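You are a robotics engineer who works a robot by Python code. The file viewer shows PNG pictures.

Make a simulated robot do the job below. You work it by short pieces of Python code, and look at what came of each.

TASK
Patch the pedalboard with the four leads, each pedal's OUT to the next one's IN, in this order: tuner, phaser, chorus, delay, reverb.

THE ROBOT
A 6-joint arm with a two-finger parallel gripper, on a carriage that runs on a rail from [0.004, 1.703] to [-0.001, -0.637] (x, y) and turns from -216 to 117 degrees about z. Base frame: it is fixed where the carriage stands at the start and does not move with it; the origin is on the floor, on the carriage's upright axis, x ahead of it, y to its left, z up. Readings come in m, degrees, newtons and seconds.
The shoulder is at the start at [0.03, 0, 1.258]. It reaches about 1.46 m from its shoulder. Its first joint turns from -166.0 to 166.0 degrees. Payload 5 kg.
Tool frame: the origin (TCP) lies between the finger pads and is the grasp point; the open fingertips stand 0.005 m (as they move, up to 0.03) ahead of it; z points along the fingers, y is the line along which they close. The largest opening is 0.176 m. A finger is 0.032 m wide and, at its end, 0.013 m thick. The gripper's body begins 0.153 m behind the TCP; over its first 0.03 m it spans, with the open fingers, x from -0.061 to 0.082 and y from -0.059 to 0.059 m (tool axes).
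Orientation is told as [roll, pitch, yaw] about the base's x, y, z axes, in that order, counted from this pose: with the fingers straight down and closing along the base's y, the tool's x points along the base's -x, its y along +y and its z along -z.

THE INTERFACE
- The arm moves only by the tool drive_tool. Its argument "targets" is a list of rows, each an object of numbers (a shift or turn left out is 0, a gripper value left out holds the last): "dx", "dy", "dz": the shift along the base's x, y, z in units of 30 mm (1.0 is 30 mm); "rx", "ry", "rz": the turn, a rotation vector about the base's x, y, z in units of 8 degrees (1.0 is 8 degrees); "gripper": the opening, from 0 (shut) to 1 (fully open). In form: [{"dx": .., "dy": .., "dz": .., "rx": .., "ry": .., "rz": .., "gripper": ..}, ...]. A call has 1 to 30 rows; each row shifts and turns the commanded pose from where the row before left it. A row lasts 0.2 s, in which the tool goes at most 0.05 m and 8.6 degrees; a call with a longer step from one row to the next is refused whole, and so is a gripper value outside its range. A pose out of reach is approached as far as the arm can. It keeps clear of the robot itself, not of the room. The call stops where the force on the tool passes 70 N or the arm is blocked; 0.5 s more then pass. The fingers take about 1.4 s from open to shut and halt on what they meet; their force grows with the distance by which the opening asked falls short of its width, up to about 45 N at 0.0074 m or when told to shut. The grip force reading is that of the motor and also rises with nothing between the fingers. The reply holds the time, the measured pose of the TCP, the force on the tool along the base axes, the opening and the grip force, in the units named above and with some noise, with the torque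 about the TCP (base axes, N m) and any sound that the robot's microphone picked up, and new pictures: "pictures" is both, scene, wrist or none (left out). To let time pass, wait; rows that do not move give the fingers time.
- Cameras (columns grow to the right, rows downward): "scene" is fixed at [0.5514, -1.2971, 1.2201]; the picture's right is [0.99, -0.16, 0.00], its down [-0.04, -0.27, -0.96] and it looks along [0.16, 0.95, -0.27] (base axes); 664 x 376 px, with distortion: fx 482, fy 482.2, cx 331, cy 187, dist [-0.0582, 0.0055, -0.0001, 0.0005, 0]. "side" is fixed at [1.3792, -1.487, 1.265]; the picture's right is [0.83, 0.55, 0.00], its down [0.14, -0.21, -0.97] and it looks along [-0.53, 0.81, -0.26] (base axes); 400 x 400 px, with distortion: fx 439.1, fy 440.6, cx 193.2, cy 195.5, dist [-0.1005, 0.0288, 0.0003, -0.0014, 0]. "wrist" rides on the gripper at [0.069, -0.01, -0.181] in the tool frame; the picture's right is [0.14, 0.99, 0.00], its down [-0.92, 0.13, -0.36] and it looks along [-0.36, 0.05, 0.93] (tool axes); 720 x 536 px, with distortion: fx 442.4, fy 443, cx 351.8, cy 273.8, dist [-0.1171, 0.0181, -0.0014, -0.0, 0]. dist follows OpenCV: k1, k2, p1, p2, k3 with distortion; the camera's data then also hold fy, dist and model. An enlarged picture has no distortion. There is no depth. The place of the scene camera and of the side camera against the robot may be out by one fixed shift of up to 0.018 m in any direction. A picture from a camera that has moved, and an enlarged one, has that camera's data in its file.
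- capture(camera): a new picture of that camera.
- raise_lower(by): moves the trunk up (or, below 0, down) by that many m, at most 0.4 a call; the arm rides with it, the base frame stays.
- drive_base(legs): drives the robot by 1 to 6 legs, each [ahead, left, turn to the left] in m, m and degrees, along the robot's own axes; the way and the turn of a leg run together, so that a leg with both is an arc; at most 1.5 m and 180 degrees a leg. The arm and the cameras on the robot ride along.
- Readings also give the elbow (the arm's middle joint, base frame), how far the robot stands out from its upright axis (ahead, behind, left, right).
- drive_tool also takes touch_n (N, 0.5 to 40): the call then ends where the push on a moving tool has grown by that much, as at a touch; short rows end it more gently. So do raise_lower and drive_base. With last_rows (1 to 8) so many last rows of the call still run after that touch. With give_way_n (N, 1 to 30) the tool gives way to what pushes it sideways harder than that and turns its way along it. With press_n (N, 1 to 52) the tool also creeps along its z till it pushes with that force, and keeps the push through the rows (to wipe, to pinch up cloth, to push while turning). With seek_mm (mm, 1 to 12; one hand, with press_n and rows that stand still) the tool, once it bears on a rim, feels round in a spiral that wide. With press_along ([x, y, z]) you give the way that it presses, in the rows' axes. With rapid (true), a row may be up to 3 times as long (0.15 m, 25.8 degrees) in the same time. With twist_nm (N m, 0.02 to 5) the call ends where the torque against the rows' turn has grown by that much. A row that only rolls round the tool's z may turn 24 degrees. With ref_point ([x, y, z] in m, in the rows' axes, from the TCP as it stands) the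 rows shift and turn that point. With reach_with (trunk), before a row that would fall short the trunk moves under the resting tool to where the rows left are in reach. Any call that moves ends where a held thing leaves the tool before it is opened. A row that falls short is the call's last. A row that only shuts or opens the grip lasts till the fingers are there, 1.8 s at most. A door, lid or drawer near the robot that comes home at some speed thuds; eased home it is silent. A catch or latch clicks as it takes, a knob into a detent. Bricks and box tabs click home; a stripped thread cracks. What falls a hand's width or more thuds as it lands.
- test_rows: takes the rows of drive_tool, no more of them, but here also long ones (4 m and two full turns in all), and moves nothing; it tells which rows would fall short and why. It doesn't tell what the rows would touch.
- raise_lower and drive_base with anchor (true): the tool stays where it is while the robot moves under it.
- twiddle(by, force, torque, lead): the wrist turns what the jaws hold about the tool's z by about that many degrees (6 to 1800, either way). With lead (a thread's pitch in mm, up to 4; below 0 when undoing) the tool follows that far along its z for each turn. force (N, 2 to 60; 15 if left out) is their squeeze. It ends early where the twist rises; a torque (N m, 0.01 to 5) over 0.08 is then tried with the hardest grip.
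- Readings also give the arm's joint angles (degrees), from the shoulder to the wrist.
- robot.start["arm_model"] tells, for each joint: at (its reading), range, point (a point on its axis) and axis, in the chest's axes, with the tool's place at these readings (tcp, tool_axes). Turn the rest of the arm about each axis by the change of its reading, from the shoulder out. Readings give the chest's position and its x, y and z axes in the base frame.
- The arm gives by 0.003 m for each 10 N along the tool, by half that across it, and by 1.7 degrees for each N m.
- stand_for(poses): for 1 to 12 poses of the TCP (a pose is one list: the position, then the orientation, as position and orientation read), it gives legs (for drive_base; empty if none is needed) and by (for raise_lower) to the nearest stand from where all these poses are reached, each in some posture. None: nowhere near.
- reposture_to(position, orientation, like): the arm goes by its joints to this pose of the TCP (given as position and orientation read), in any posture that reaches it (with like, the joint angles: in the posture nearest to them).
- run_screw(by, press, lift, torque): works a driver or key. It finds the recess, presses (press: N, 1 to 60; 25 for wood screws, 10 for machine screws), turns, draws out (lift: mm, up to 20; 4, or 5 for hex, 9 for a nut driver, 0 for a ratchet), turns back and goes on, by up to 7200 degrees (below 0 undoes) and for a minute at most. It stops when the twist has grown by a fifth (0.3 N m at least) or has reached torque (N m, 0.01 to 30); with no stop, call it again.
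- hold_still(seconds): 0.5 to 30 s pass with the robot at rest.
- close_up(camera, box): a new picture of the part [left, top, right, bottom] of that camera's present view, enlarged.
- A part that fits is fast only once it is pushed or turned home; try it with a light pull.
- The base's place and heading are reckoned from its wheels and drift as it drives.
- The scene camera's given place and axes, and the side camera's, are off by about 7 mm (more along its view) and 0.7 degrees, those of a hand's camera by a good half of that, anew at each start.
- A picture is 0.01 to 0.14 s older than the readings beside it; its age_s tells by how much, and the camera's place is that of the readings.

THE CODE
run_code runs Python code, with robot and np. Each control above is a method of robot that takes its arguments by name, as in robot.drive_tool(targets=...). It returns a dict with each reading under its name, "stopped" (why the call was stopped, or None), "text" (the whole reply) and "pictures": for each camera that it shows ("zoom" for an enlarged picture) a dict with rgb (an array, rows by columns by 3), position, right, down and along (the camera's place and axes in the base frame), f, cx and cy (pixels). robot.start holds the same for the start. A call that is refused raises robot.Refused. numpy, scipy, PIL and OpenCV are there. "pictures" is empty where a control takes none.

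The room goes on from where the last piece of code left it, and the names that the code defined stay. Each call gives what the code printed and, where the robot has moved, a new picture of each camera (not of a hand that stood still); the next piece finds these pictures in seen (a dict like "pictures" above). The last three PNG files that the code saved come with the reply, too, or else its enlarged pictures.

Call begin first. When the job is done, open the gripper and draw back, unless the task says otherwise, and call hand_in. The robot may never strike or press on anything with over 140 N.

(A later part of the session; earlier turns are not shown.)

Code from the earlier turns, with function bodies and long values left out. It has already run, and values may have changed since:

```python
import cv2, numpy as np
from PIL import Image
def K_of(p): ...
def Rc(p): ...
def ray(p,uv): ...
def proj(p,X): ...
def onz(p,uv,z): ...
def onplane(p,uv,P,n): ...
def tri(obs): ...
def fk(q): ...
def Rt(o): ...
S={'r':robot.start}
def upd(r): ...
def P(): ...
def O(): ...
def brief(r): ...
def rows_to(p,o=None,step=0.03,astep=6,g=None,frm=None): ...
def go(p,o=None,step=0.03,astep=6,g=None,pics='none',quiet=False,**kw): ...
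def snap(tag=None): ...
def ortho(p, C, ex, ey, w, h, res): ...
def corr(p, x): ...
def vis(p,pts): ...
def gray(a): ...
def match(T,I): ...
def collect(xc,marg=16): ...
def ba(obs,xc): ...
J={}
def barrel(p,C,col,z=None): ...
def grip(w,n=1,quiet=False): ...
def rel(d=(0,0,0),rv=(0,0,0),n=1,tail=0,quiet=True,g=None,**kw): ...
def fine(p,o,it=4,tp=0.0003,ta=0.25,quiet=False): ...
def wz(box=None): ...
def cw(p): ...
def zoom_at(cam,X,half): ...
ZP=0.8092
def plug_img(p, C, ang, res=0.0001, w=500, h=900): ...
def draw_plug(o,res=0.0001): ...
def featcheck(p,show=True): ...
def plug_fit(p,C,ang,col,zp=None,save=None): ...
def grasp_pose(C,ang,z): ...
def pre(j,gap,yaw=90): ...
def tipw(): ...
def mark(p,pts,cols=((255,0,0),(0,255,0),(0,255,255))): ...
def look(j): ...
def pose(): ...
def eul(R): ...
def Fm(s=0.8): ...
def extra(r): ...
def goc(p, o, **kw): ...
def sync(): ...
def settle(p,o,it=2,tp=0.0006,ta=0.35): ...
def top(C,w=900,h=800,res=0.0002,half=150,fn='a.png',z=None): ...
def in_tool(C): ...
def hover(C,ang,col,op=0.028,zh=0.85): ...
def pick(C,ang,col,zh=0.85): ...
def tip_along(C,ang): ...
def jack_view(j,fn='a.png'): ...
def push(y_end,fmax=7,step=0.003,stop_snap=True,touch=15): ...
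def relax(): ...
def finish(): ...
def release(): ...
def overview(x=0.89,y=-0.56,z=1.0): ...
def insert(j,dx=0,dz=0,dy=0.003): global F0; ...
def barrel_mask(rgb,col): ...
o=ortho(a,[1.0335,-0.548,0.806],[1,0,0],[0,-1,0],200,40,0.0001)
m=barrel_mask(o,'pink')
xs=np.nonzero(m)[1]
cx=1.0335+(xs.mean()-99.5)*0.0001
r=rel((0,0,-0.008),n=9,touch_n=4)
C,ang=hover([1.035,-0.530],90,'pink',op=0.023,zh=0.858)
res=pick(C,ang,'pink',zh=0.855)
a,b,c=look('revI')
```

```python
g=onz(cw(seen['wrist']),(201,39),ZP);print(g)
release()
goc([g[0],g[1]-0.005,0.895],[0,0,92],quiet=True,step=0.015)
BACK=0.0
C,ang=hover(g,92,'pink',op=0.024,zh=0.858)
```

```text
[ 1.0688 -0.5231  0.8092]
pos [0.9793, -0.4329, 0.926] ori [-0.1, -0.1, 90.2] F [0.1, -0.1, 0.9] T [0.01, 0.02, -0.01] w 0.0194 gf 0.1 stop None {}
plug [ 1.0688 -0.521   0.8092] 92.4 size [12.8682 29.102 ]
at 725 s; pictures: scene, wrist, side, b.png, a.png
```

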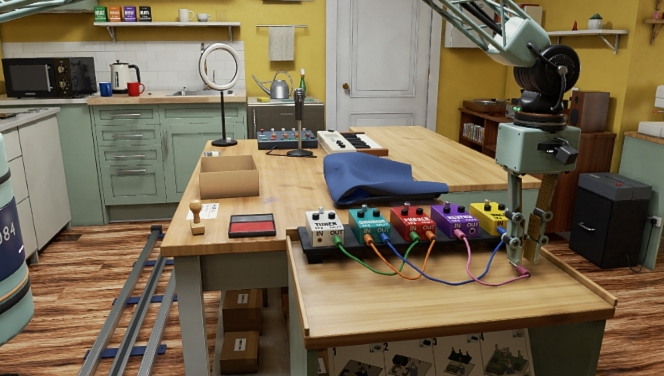

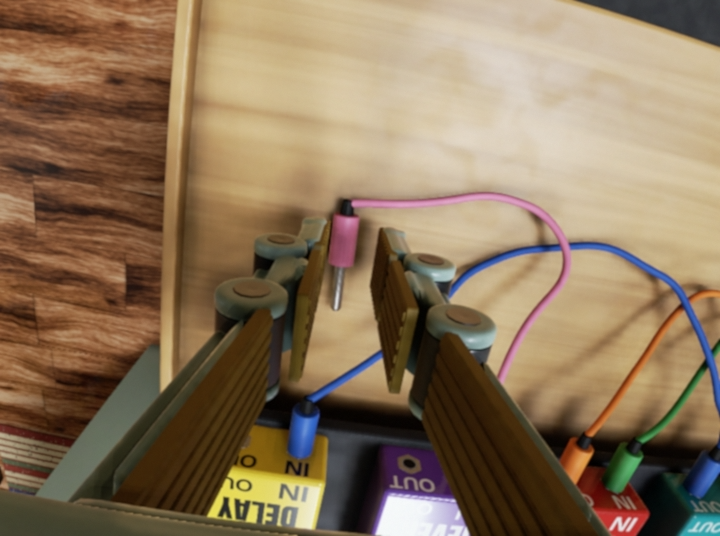

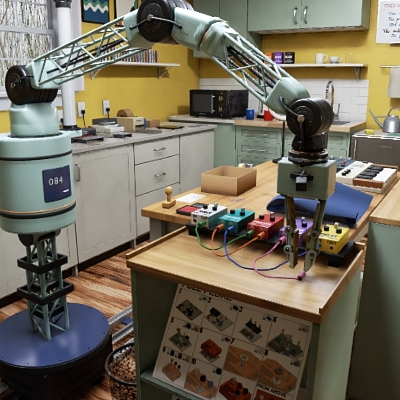

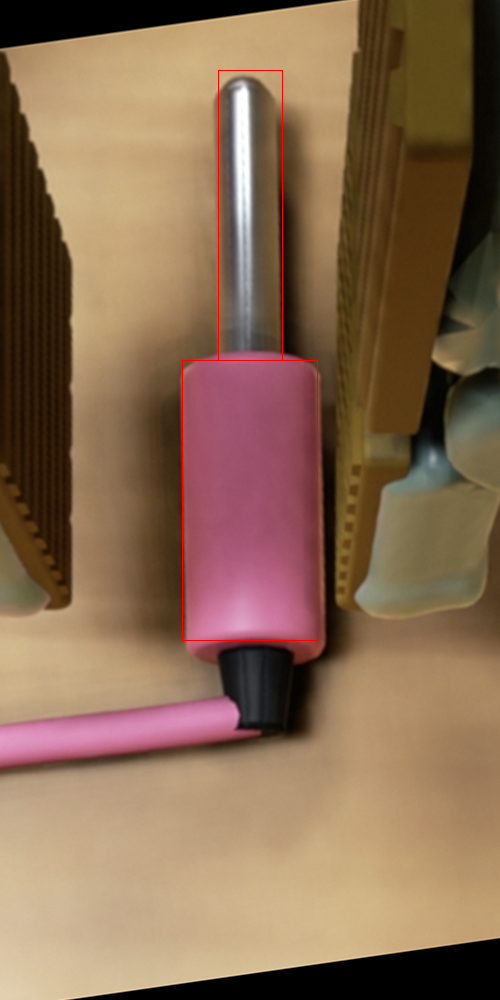

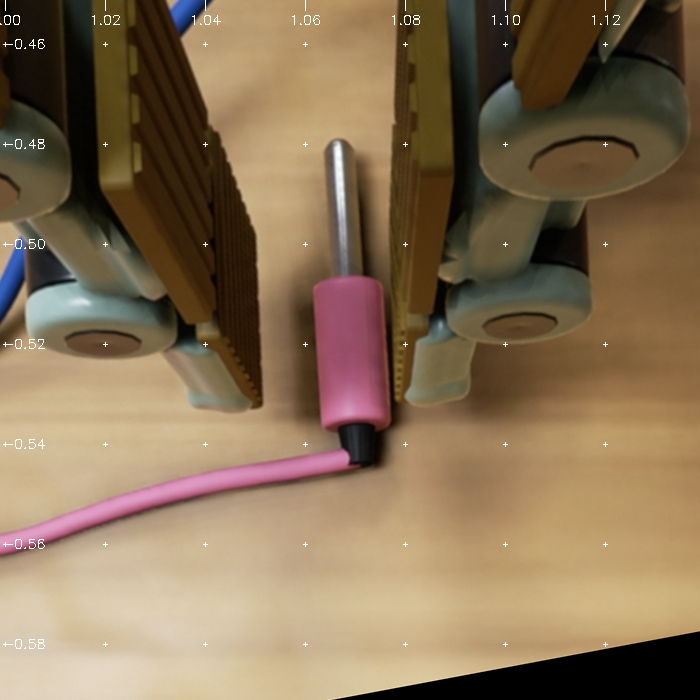

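```python
BACK=0.005
res=pick(C,ang,'pink',zh=0.855)
if res:
    TIP=np.array([-tip_along(*res),0.0014,0.0212]);print(TIP)
    p,R=pose()
    rows,_,_=rows_to(pre('delO',-0.03),[0,0,90]);print(robot.test_rows(targets=rows)['text'])
    go(p+[0.005,0,0.02],step=0.005)
    go(pre('delO',0.045),[0,0,90],step=0.005,astep=3)
    go(pre('delO',0.007),[0,0,90],step=0.003,touch_n=5)
    print(P(),S['r']['joint angles'])
    err=jack_view('delO')
```

```text
settle [ 0.8381 -0.3161 -0.2216] [-0.0074 -0.1545 92.2784]
pos [1.0694, -0.5269, 0.8336] ori [0.0, -0.1, 92.3] F [0.0, -0.1, 0.3] T [0.05, 0.01, -0.02] w 0.0241 gf 0.1 stop None {}
plug [ 1.0682 -0.5214  0.8092] 91.6 size [12.1476 29.2689]
in tool [-0.0055 -0.0002  0.0245]
down [ 1.0698 -0.5258  0.8285] stopped in row 9: the force on the tool changed by as much as was asked; the commanded pose now lies on the row's line, as far along as the tool got
pos [1.069, -0.5259, 0.8293] ori [0.1, -0.3, 92.8] F [-0.2, -0.6, 0.1] T [0.01, -0.02, -0.02] w 0.0136 gf 44.7 stop None {}
[0.17 0.16 0.61]
gripped at [ 1.0694 -0.5257  0.8281] [-0.0621 -0.2633 92.8122]
[-0.0472  0.0014  0.0212]
every row is in reach
pos [1.0744, -0.5271, 0.8483] ori [0.2, -0.3, 92.8] F [0.3, 0.0, -0.9] T [-0.02, 0.03, 0.02] w 0.0136 gf 45.1 stop None {}
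pos [1.1088, -0.506, 0.8738] ori [0.2, 0.3, 89.9] F [0.2, 0.0, -0.3] T [0.0, 0.07, -0.05] w 0.0136 gf 44.7 stop None {}
pos [1.1112, -0.4687, 0.8728] ori [0.1, 0.3, 89.9] F [-0.5, 0.3, -0.6] T [0.0, -0.06, 0.0] w 0.0136 gf 45.3 stop None {}
[ 1.1112 -0.4687  0.8728] [-0.3, 75.6, 0.0, 40.9, -0.4, 63.5, -89.5]
pose [ 1.1103 -0.4689  0.8738] [ 0.0052  0.2373 89.8723] jack app-model [0.2396 0.2748 0.    ] tip-jack [ 0.4081 -8.6694  0.3048]
at 742 s; pictures: scene, wrist, side, b.png, a.png
```

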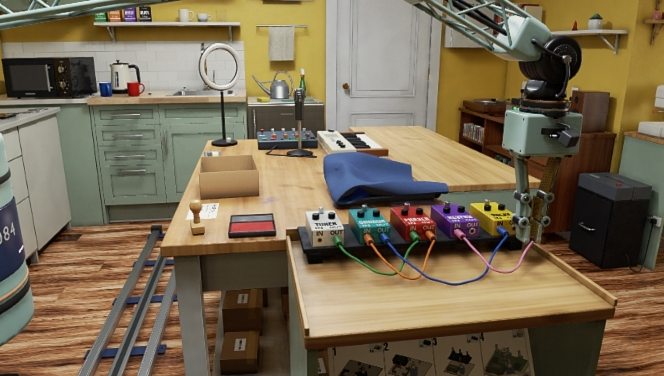

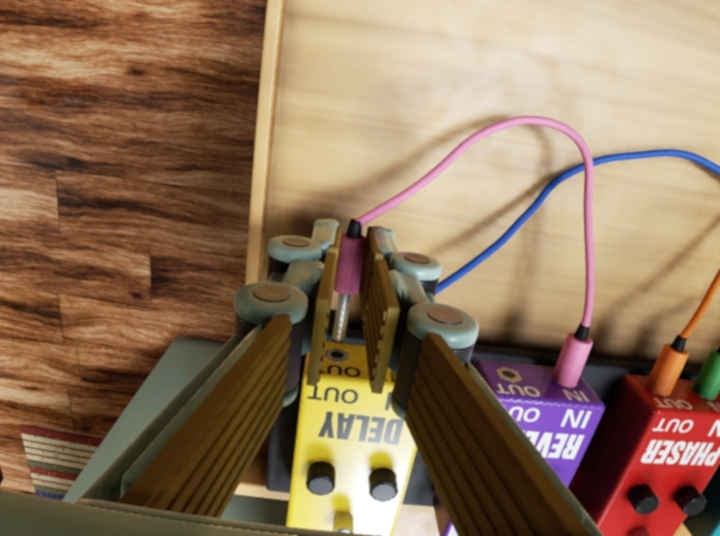

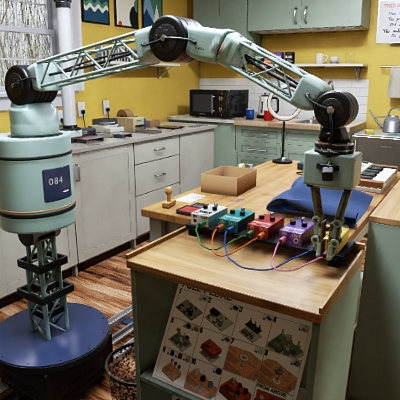

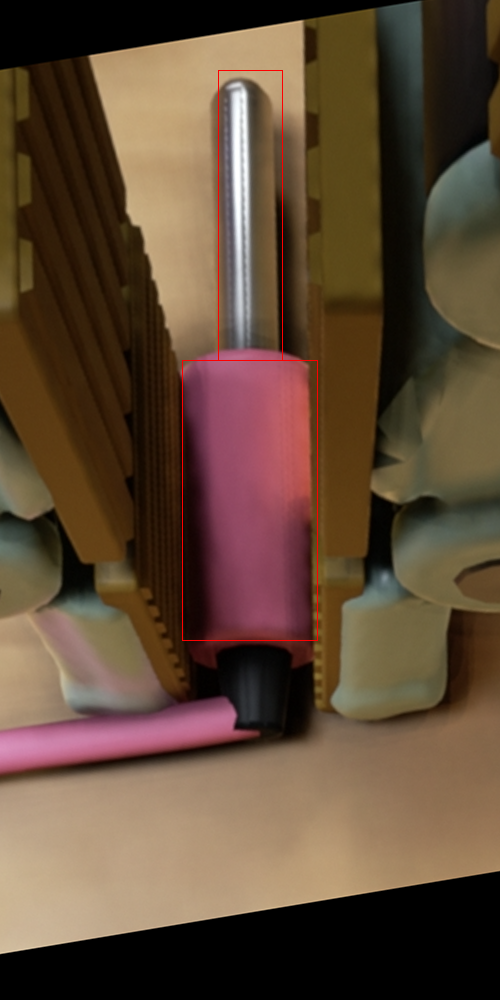

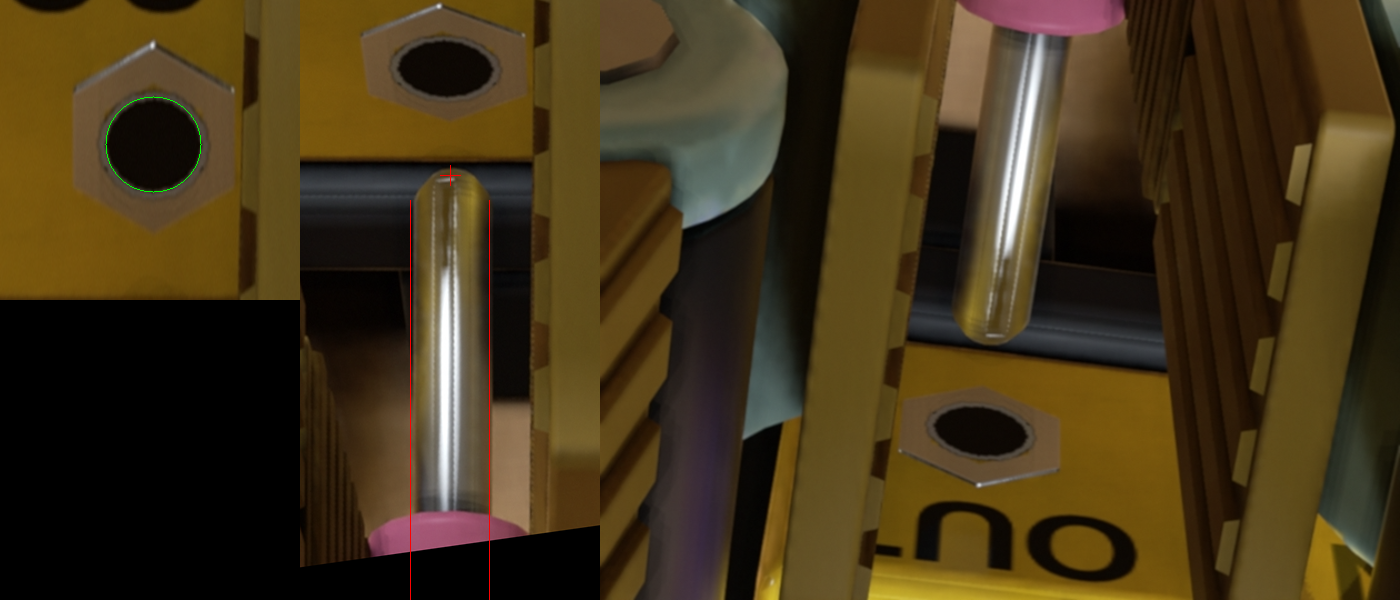

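```python
ok=insert('delO',dx=-0.0004,dz=-0.0001,dy=0.003)
a,b,c=look('delO');brief(S['r'])
```

```text
[ 1.1101 -0.4632  0.8737] [ 0.11 -0.25  0.04] [0.01, 0.03, 0.0] []
[ 1.109  -0.4592  0.8737] [-0.11  0.03 -0.09] [0.0, -0.02, 0.0] []
[ 1.1099 -0.4568  0.8736] [-0.06 -0.07 -0.03] [0.01, 0.02, -0.01] []
[ 1.1104 -0.4534  0.8749] [ 0.17 -0.26 -0.04] [-0.02, 0.03, -0.01] []
[ 1.1097 -0.4511  0.8748] [ 0.04 -0.24  0.14] [-0.02, -0.03, 0.01] []
[ 1.1096 -0.4507  0.874 ] [ 2.02 -1.27 -0.09] [-0.04, -0.05, -0.06] []
[ 1.1093 -0.4501  0.8738] [ 1.11 -1.67  0.52] [0.03, -0.02, -0.01] []
[ 1.1109 -0.4464  0.8736] [ 0.   -3.07  0.47] [-0.05, 0.0, 0.0] []
[ 1.1109 -0.4441  0.8745] [ 0.31 -2.72  0.45] [-0.09, 0.03, -0.03] []
[ 1.1107 -0.4415  0.8739] [ 0.01 -6.06  0.46] [-0.07, 0.0, -0.02] []
[ 1.1095 -0.4398  0.873 ] [  1.49 -10.57   0.6 ] [-0.18, -0.02, -0.07] []
[ 1.1113 -0.4365  0.8741] [ 1.04 -8.59  0.11] [-0.19, -0.03, -0.06] []
[ 1.1097 -0.4316  0.8747] [ 1.39 -9.86 -1.16] [-0.21, -0.03, -0.06] []
[ 1.1099 -0.4298  0.8743] [-1.58 -9.36  0.79] [-0.19, 0.03, 0.05] ['heard: snap']
snap True
seat [ 1.1099 -0.4293  0.8743] [-1.02 -9.26  0.5 ] []
seat [ 1.1098 -0.4291  0.8742] [ -1.84 -12.3    0.75] []
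seat [ 1.1098 -0.429   0.8743] [ -2.74 -15.3    0.76] []
pull [ 1.1095 -0.43    0.8749] [-2.17  3.43 -1.87] []
reseat [ 1.1098 -0.4299  0.8753] [-0.76 -3.12 -2.2 ] []
relaxed [-0.21 -1.44 -0.04] [ 1.1096 -0.4288  0.8741]
pos [1.1101, -0.4291, 0.8732] ori [0.0, 0.3, 89.9] F [-0.4, -1.2, -0.2] T [-0.01, -0.01, -0.01] w 0.0136 gf 44.5 stop None {}
at 787 s; pictures: scene, wrist, side, a.png, b.png, c.png
```

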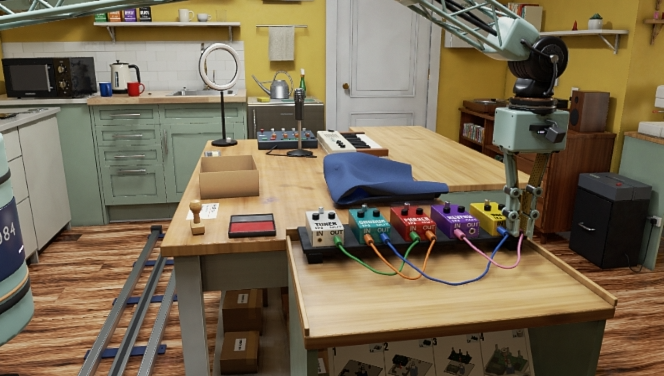

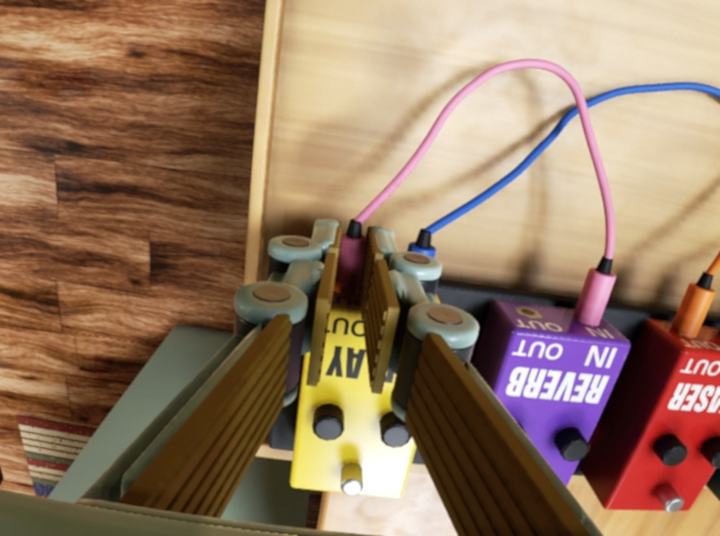

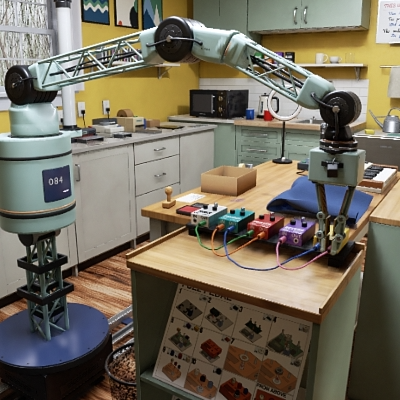

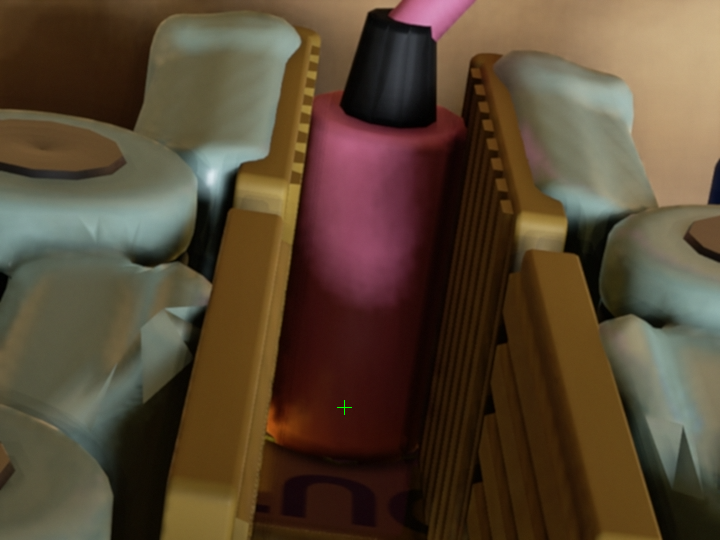

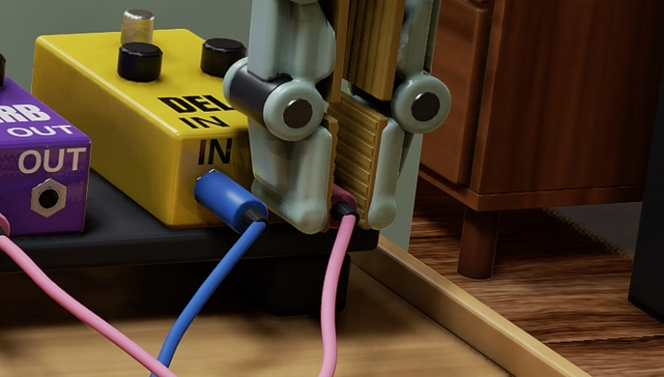

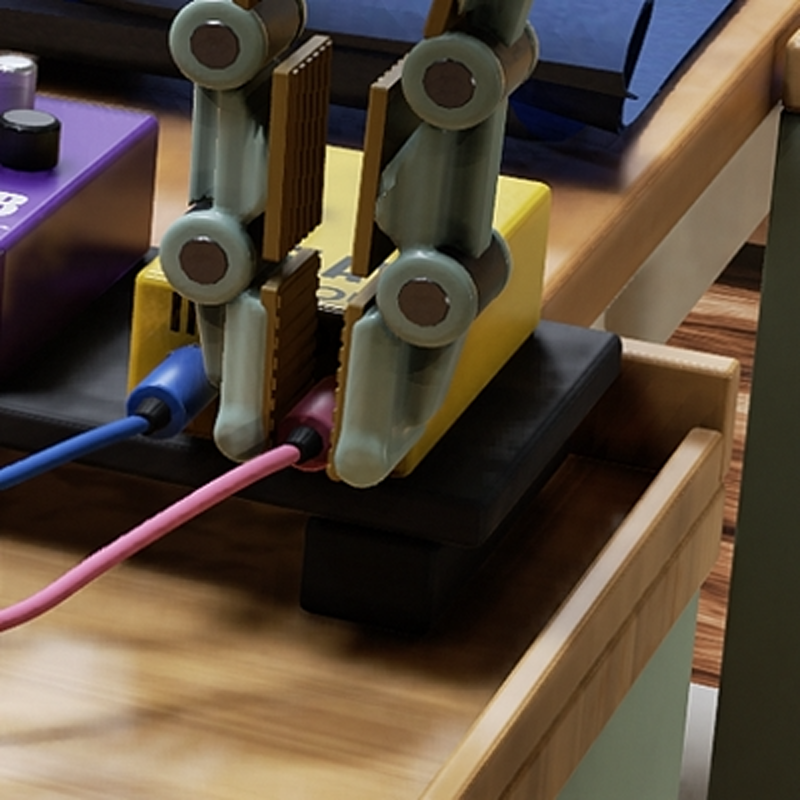

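```python
release()
goc([1.04,-0.40,0.96],[0,0,90],quiet=True,step=0.015);grip(0.176,quiet=True)
tiles=[]
for js in (['delI','delO'],['revI','revO'],['phaI','phaO'],['choI','choO'],['tunI','tunO']):
    x=(J[js[0]][0]+J[js[1]][0])/2
    goc([x-0.01,-0.348,0.96],[0,0,90],quiet=True,step=0.02);robot.hold_still(seconds=0.5)
    a=zoom_at('wrist',[x,-0.42,0.852],75)
    tiles.append(ortho(a,[x,-0.425,0.852],[1,0,0],[0,-1,0],380,330,0.0002))
tiles=tiles[::-1]
Image.fromarray(np.vstack([np.hstack(tiles[:3]),np.hstack(tiles[3:]+[np.zeros_like(tiles[0])])])).save('a.png')
```

```text
pos [1.1101, -0.4304, 0.9284] ori [0.0, 0.3, 89.9] F [0.7, 0.3, -1.0] T [-0.07, -0.02, 0.02] w 0.019 gf 0.1 stop None {}
at 803 s; pictures: scene, wrist, side, a.png
```

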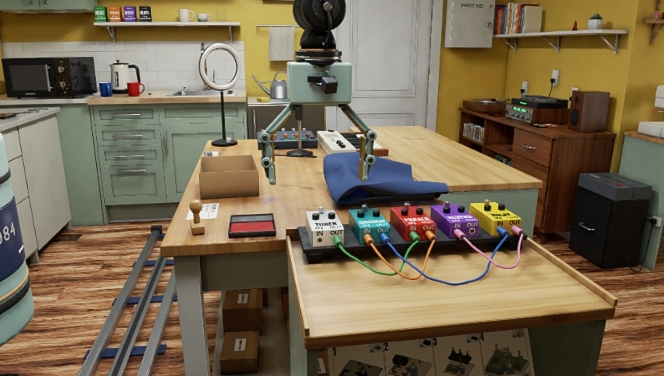

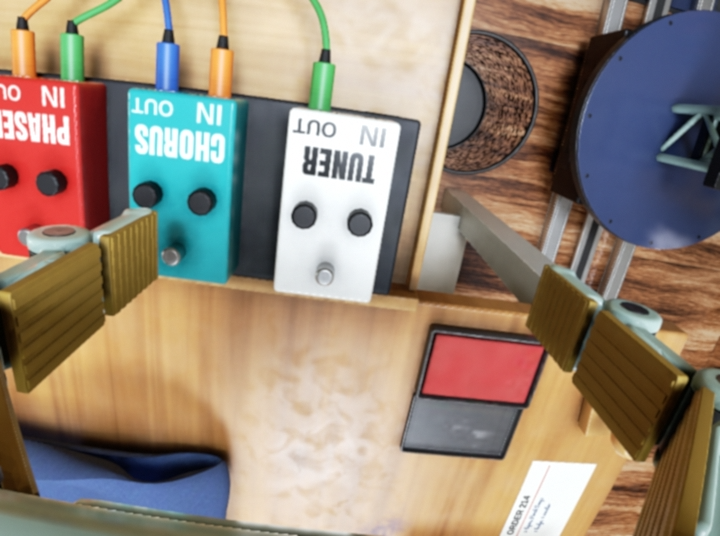

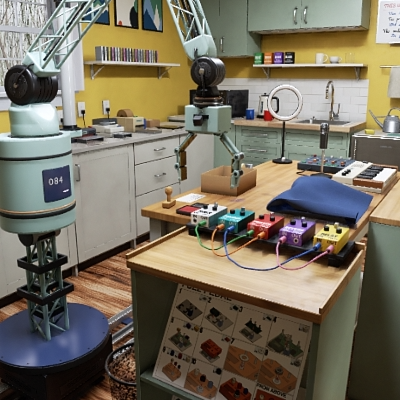

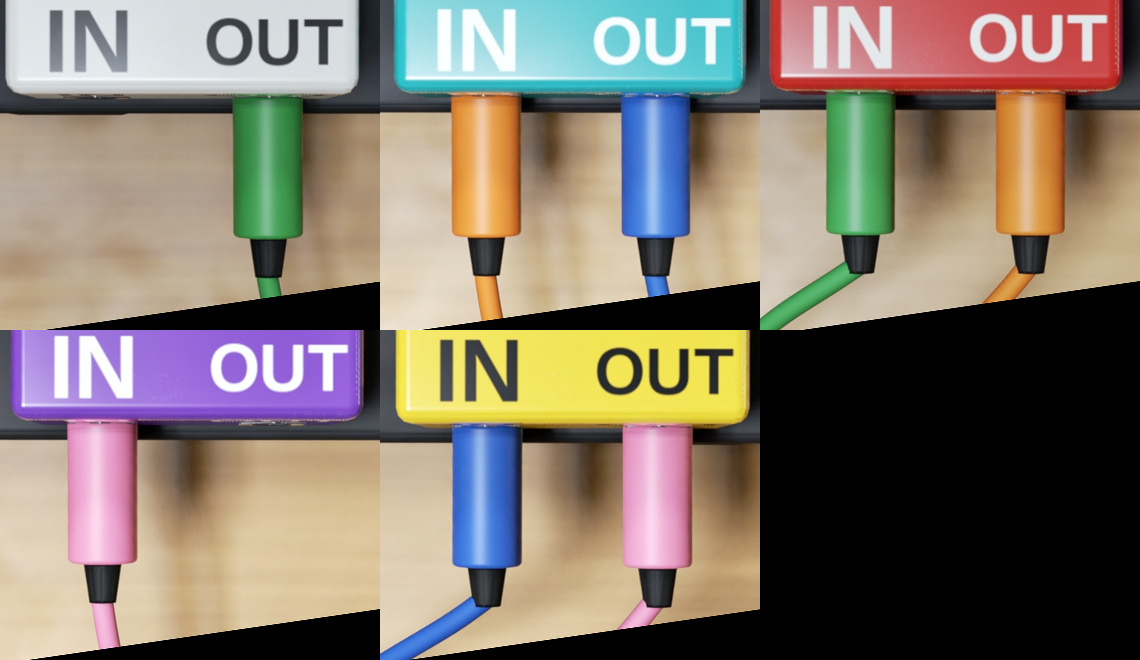

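```python
goc([0.70,-0.45,1.12],[0,0,90],quiet=True);goc([0.55,-0.62,1.12],[0,0,90])
r=upd(robot.hold_still(seconds=3));print(extra(r));brief(r)
z=robot.close_up(camera='scene',box=[285,175,545,322])['pictures']['zoom'];Image.fromarray(z['rgb']).save('a.png')
s0=robot.start['pictures']['scene']['rgb'];s1=robot.capture(camera='scene')['pictures']['scene']['rgb']
Image.fromarray(np.clip(cv2.absdiff(s0,s1).astype(int)*2,0,255).astype(np.uint8)).save('b.png')
```

```text
pos [0.5486, -0.6211, 1.1215] ori [-0.3, -0.8, 89.9] F [-0.4, -0.6, 0.5] T [0.02, -0.01, -0.07] w 0.1758 gf 0.2 stop None {}
[]
pos [0.5484, -0.6209, 1.1207] ori [0.3, -0.3, 89.9] F [0.0, -0.2, -0.9] T [0.0, -0.01, 0.05] w 0.1758 gf 0.1 stop None {}
at 810 s; pictures: scene, wrist, side, a.png, b.png
```

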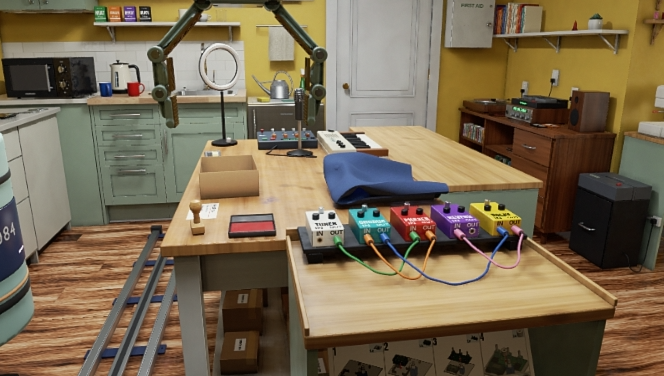

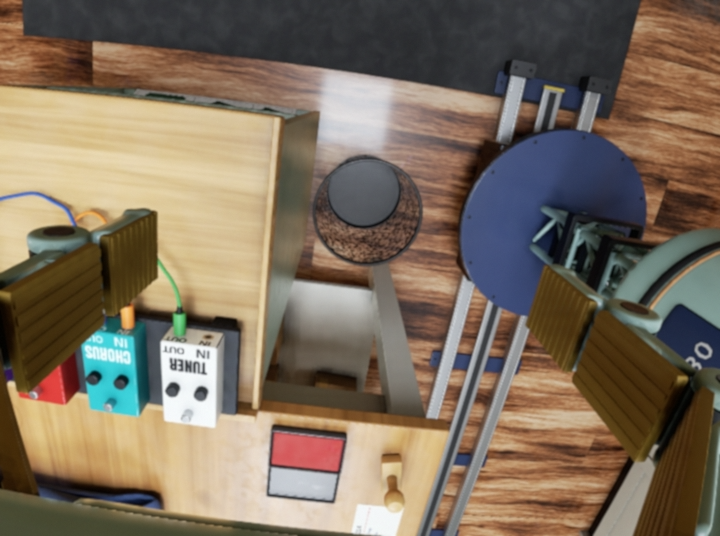

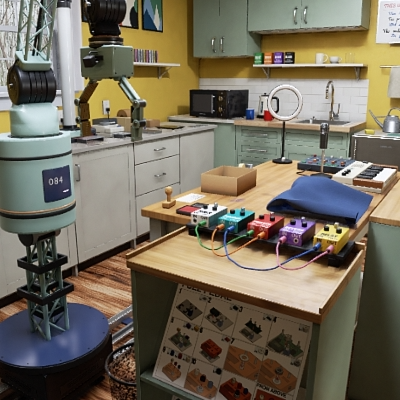

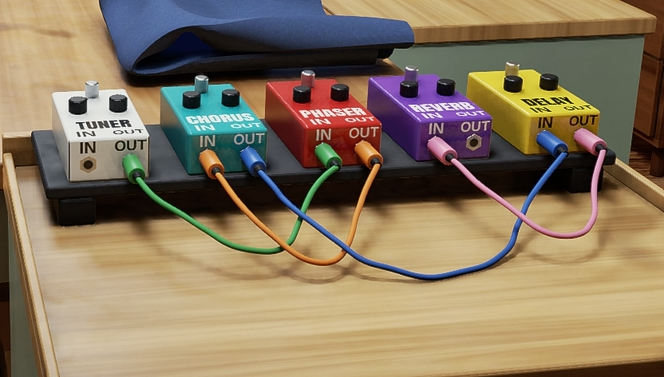

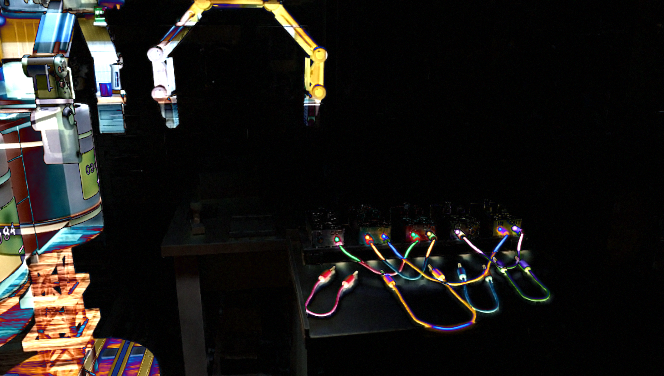

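Request:
hand_in()

```text
Handed in.
```

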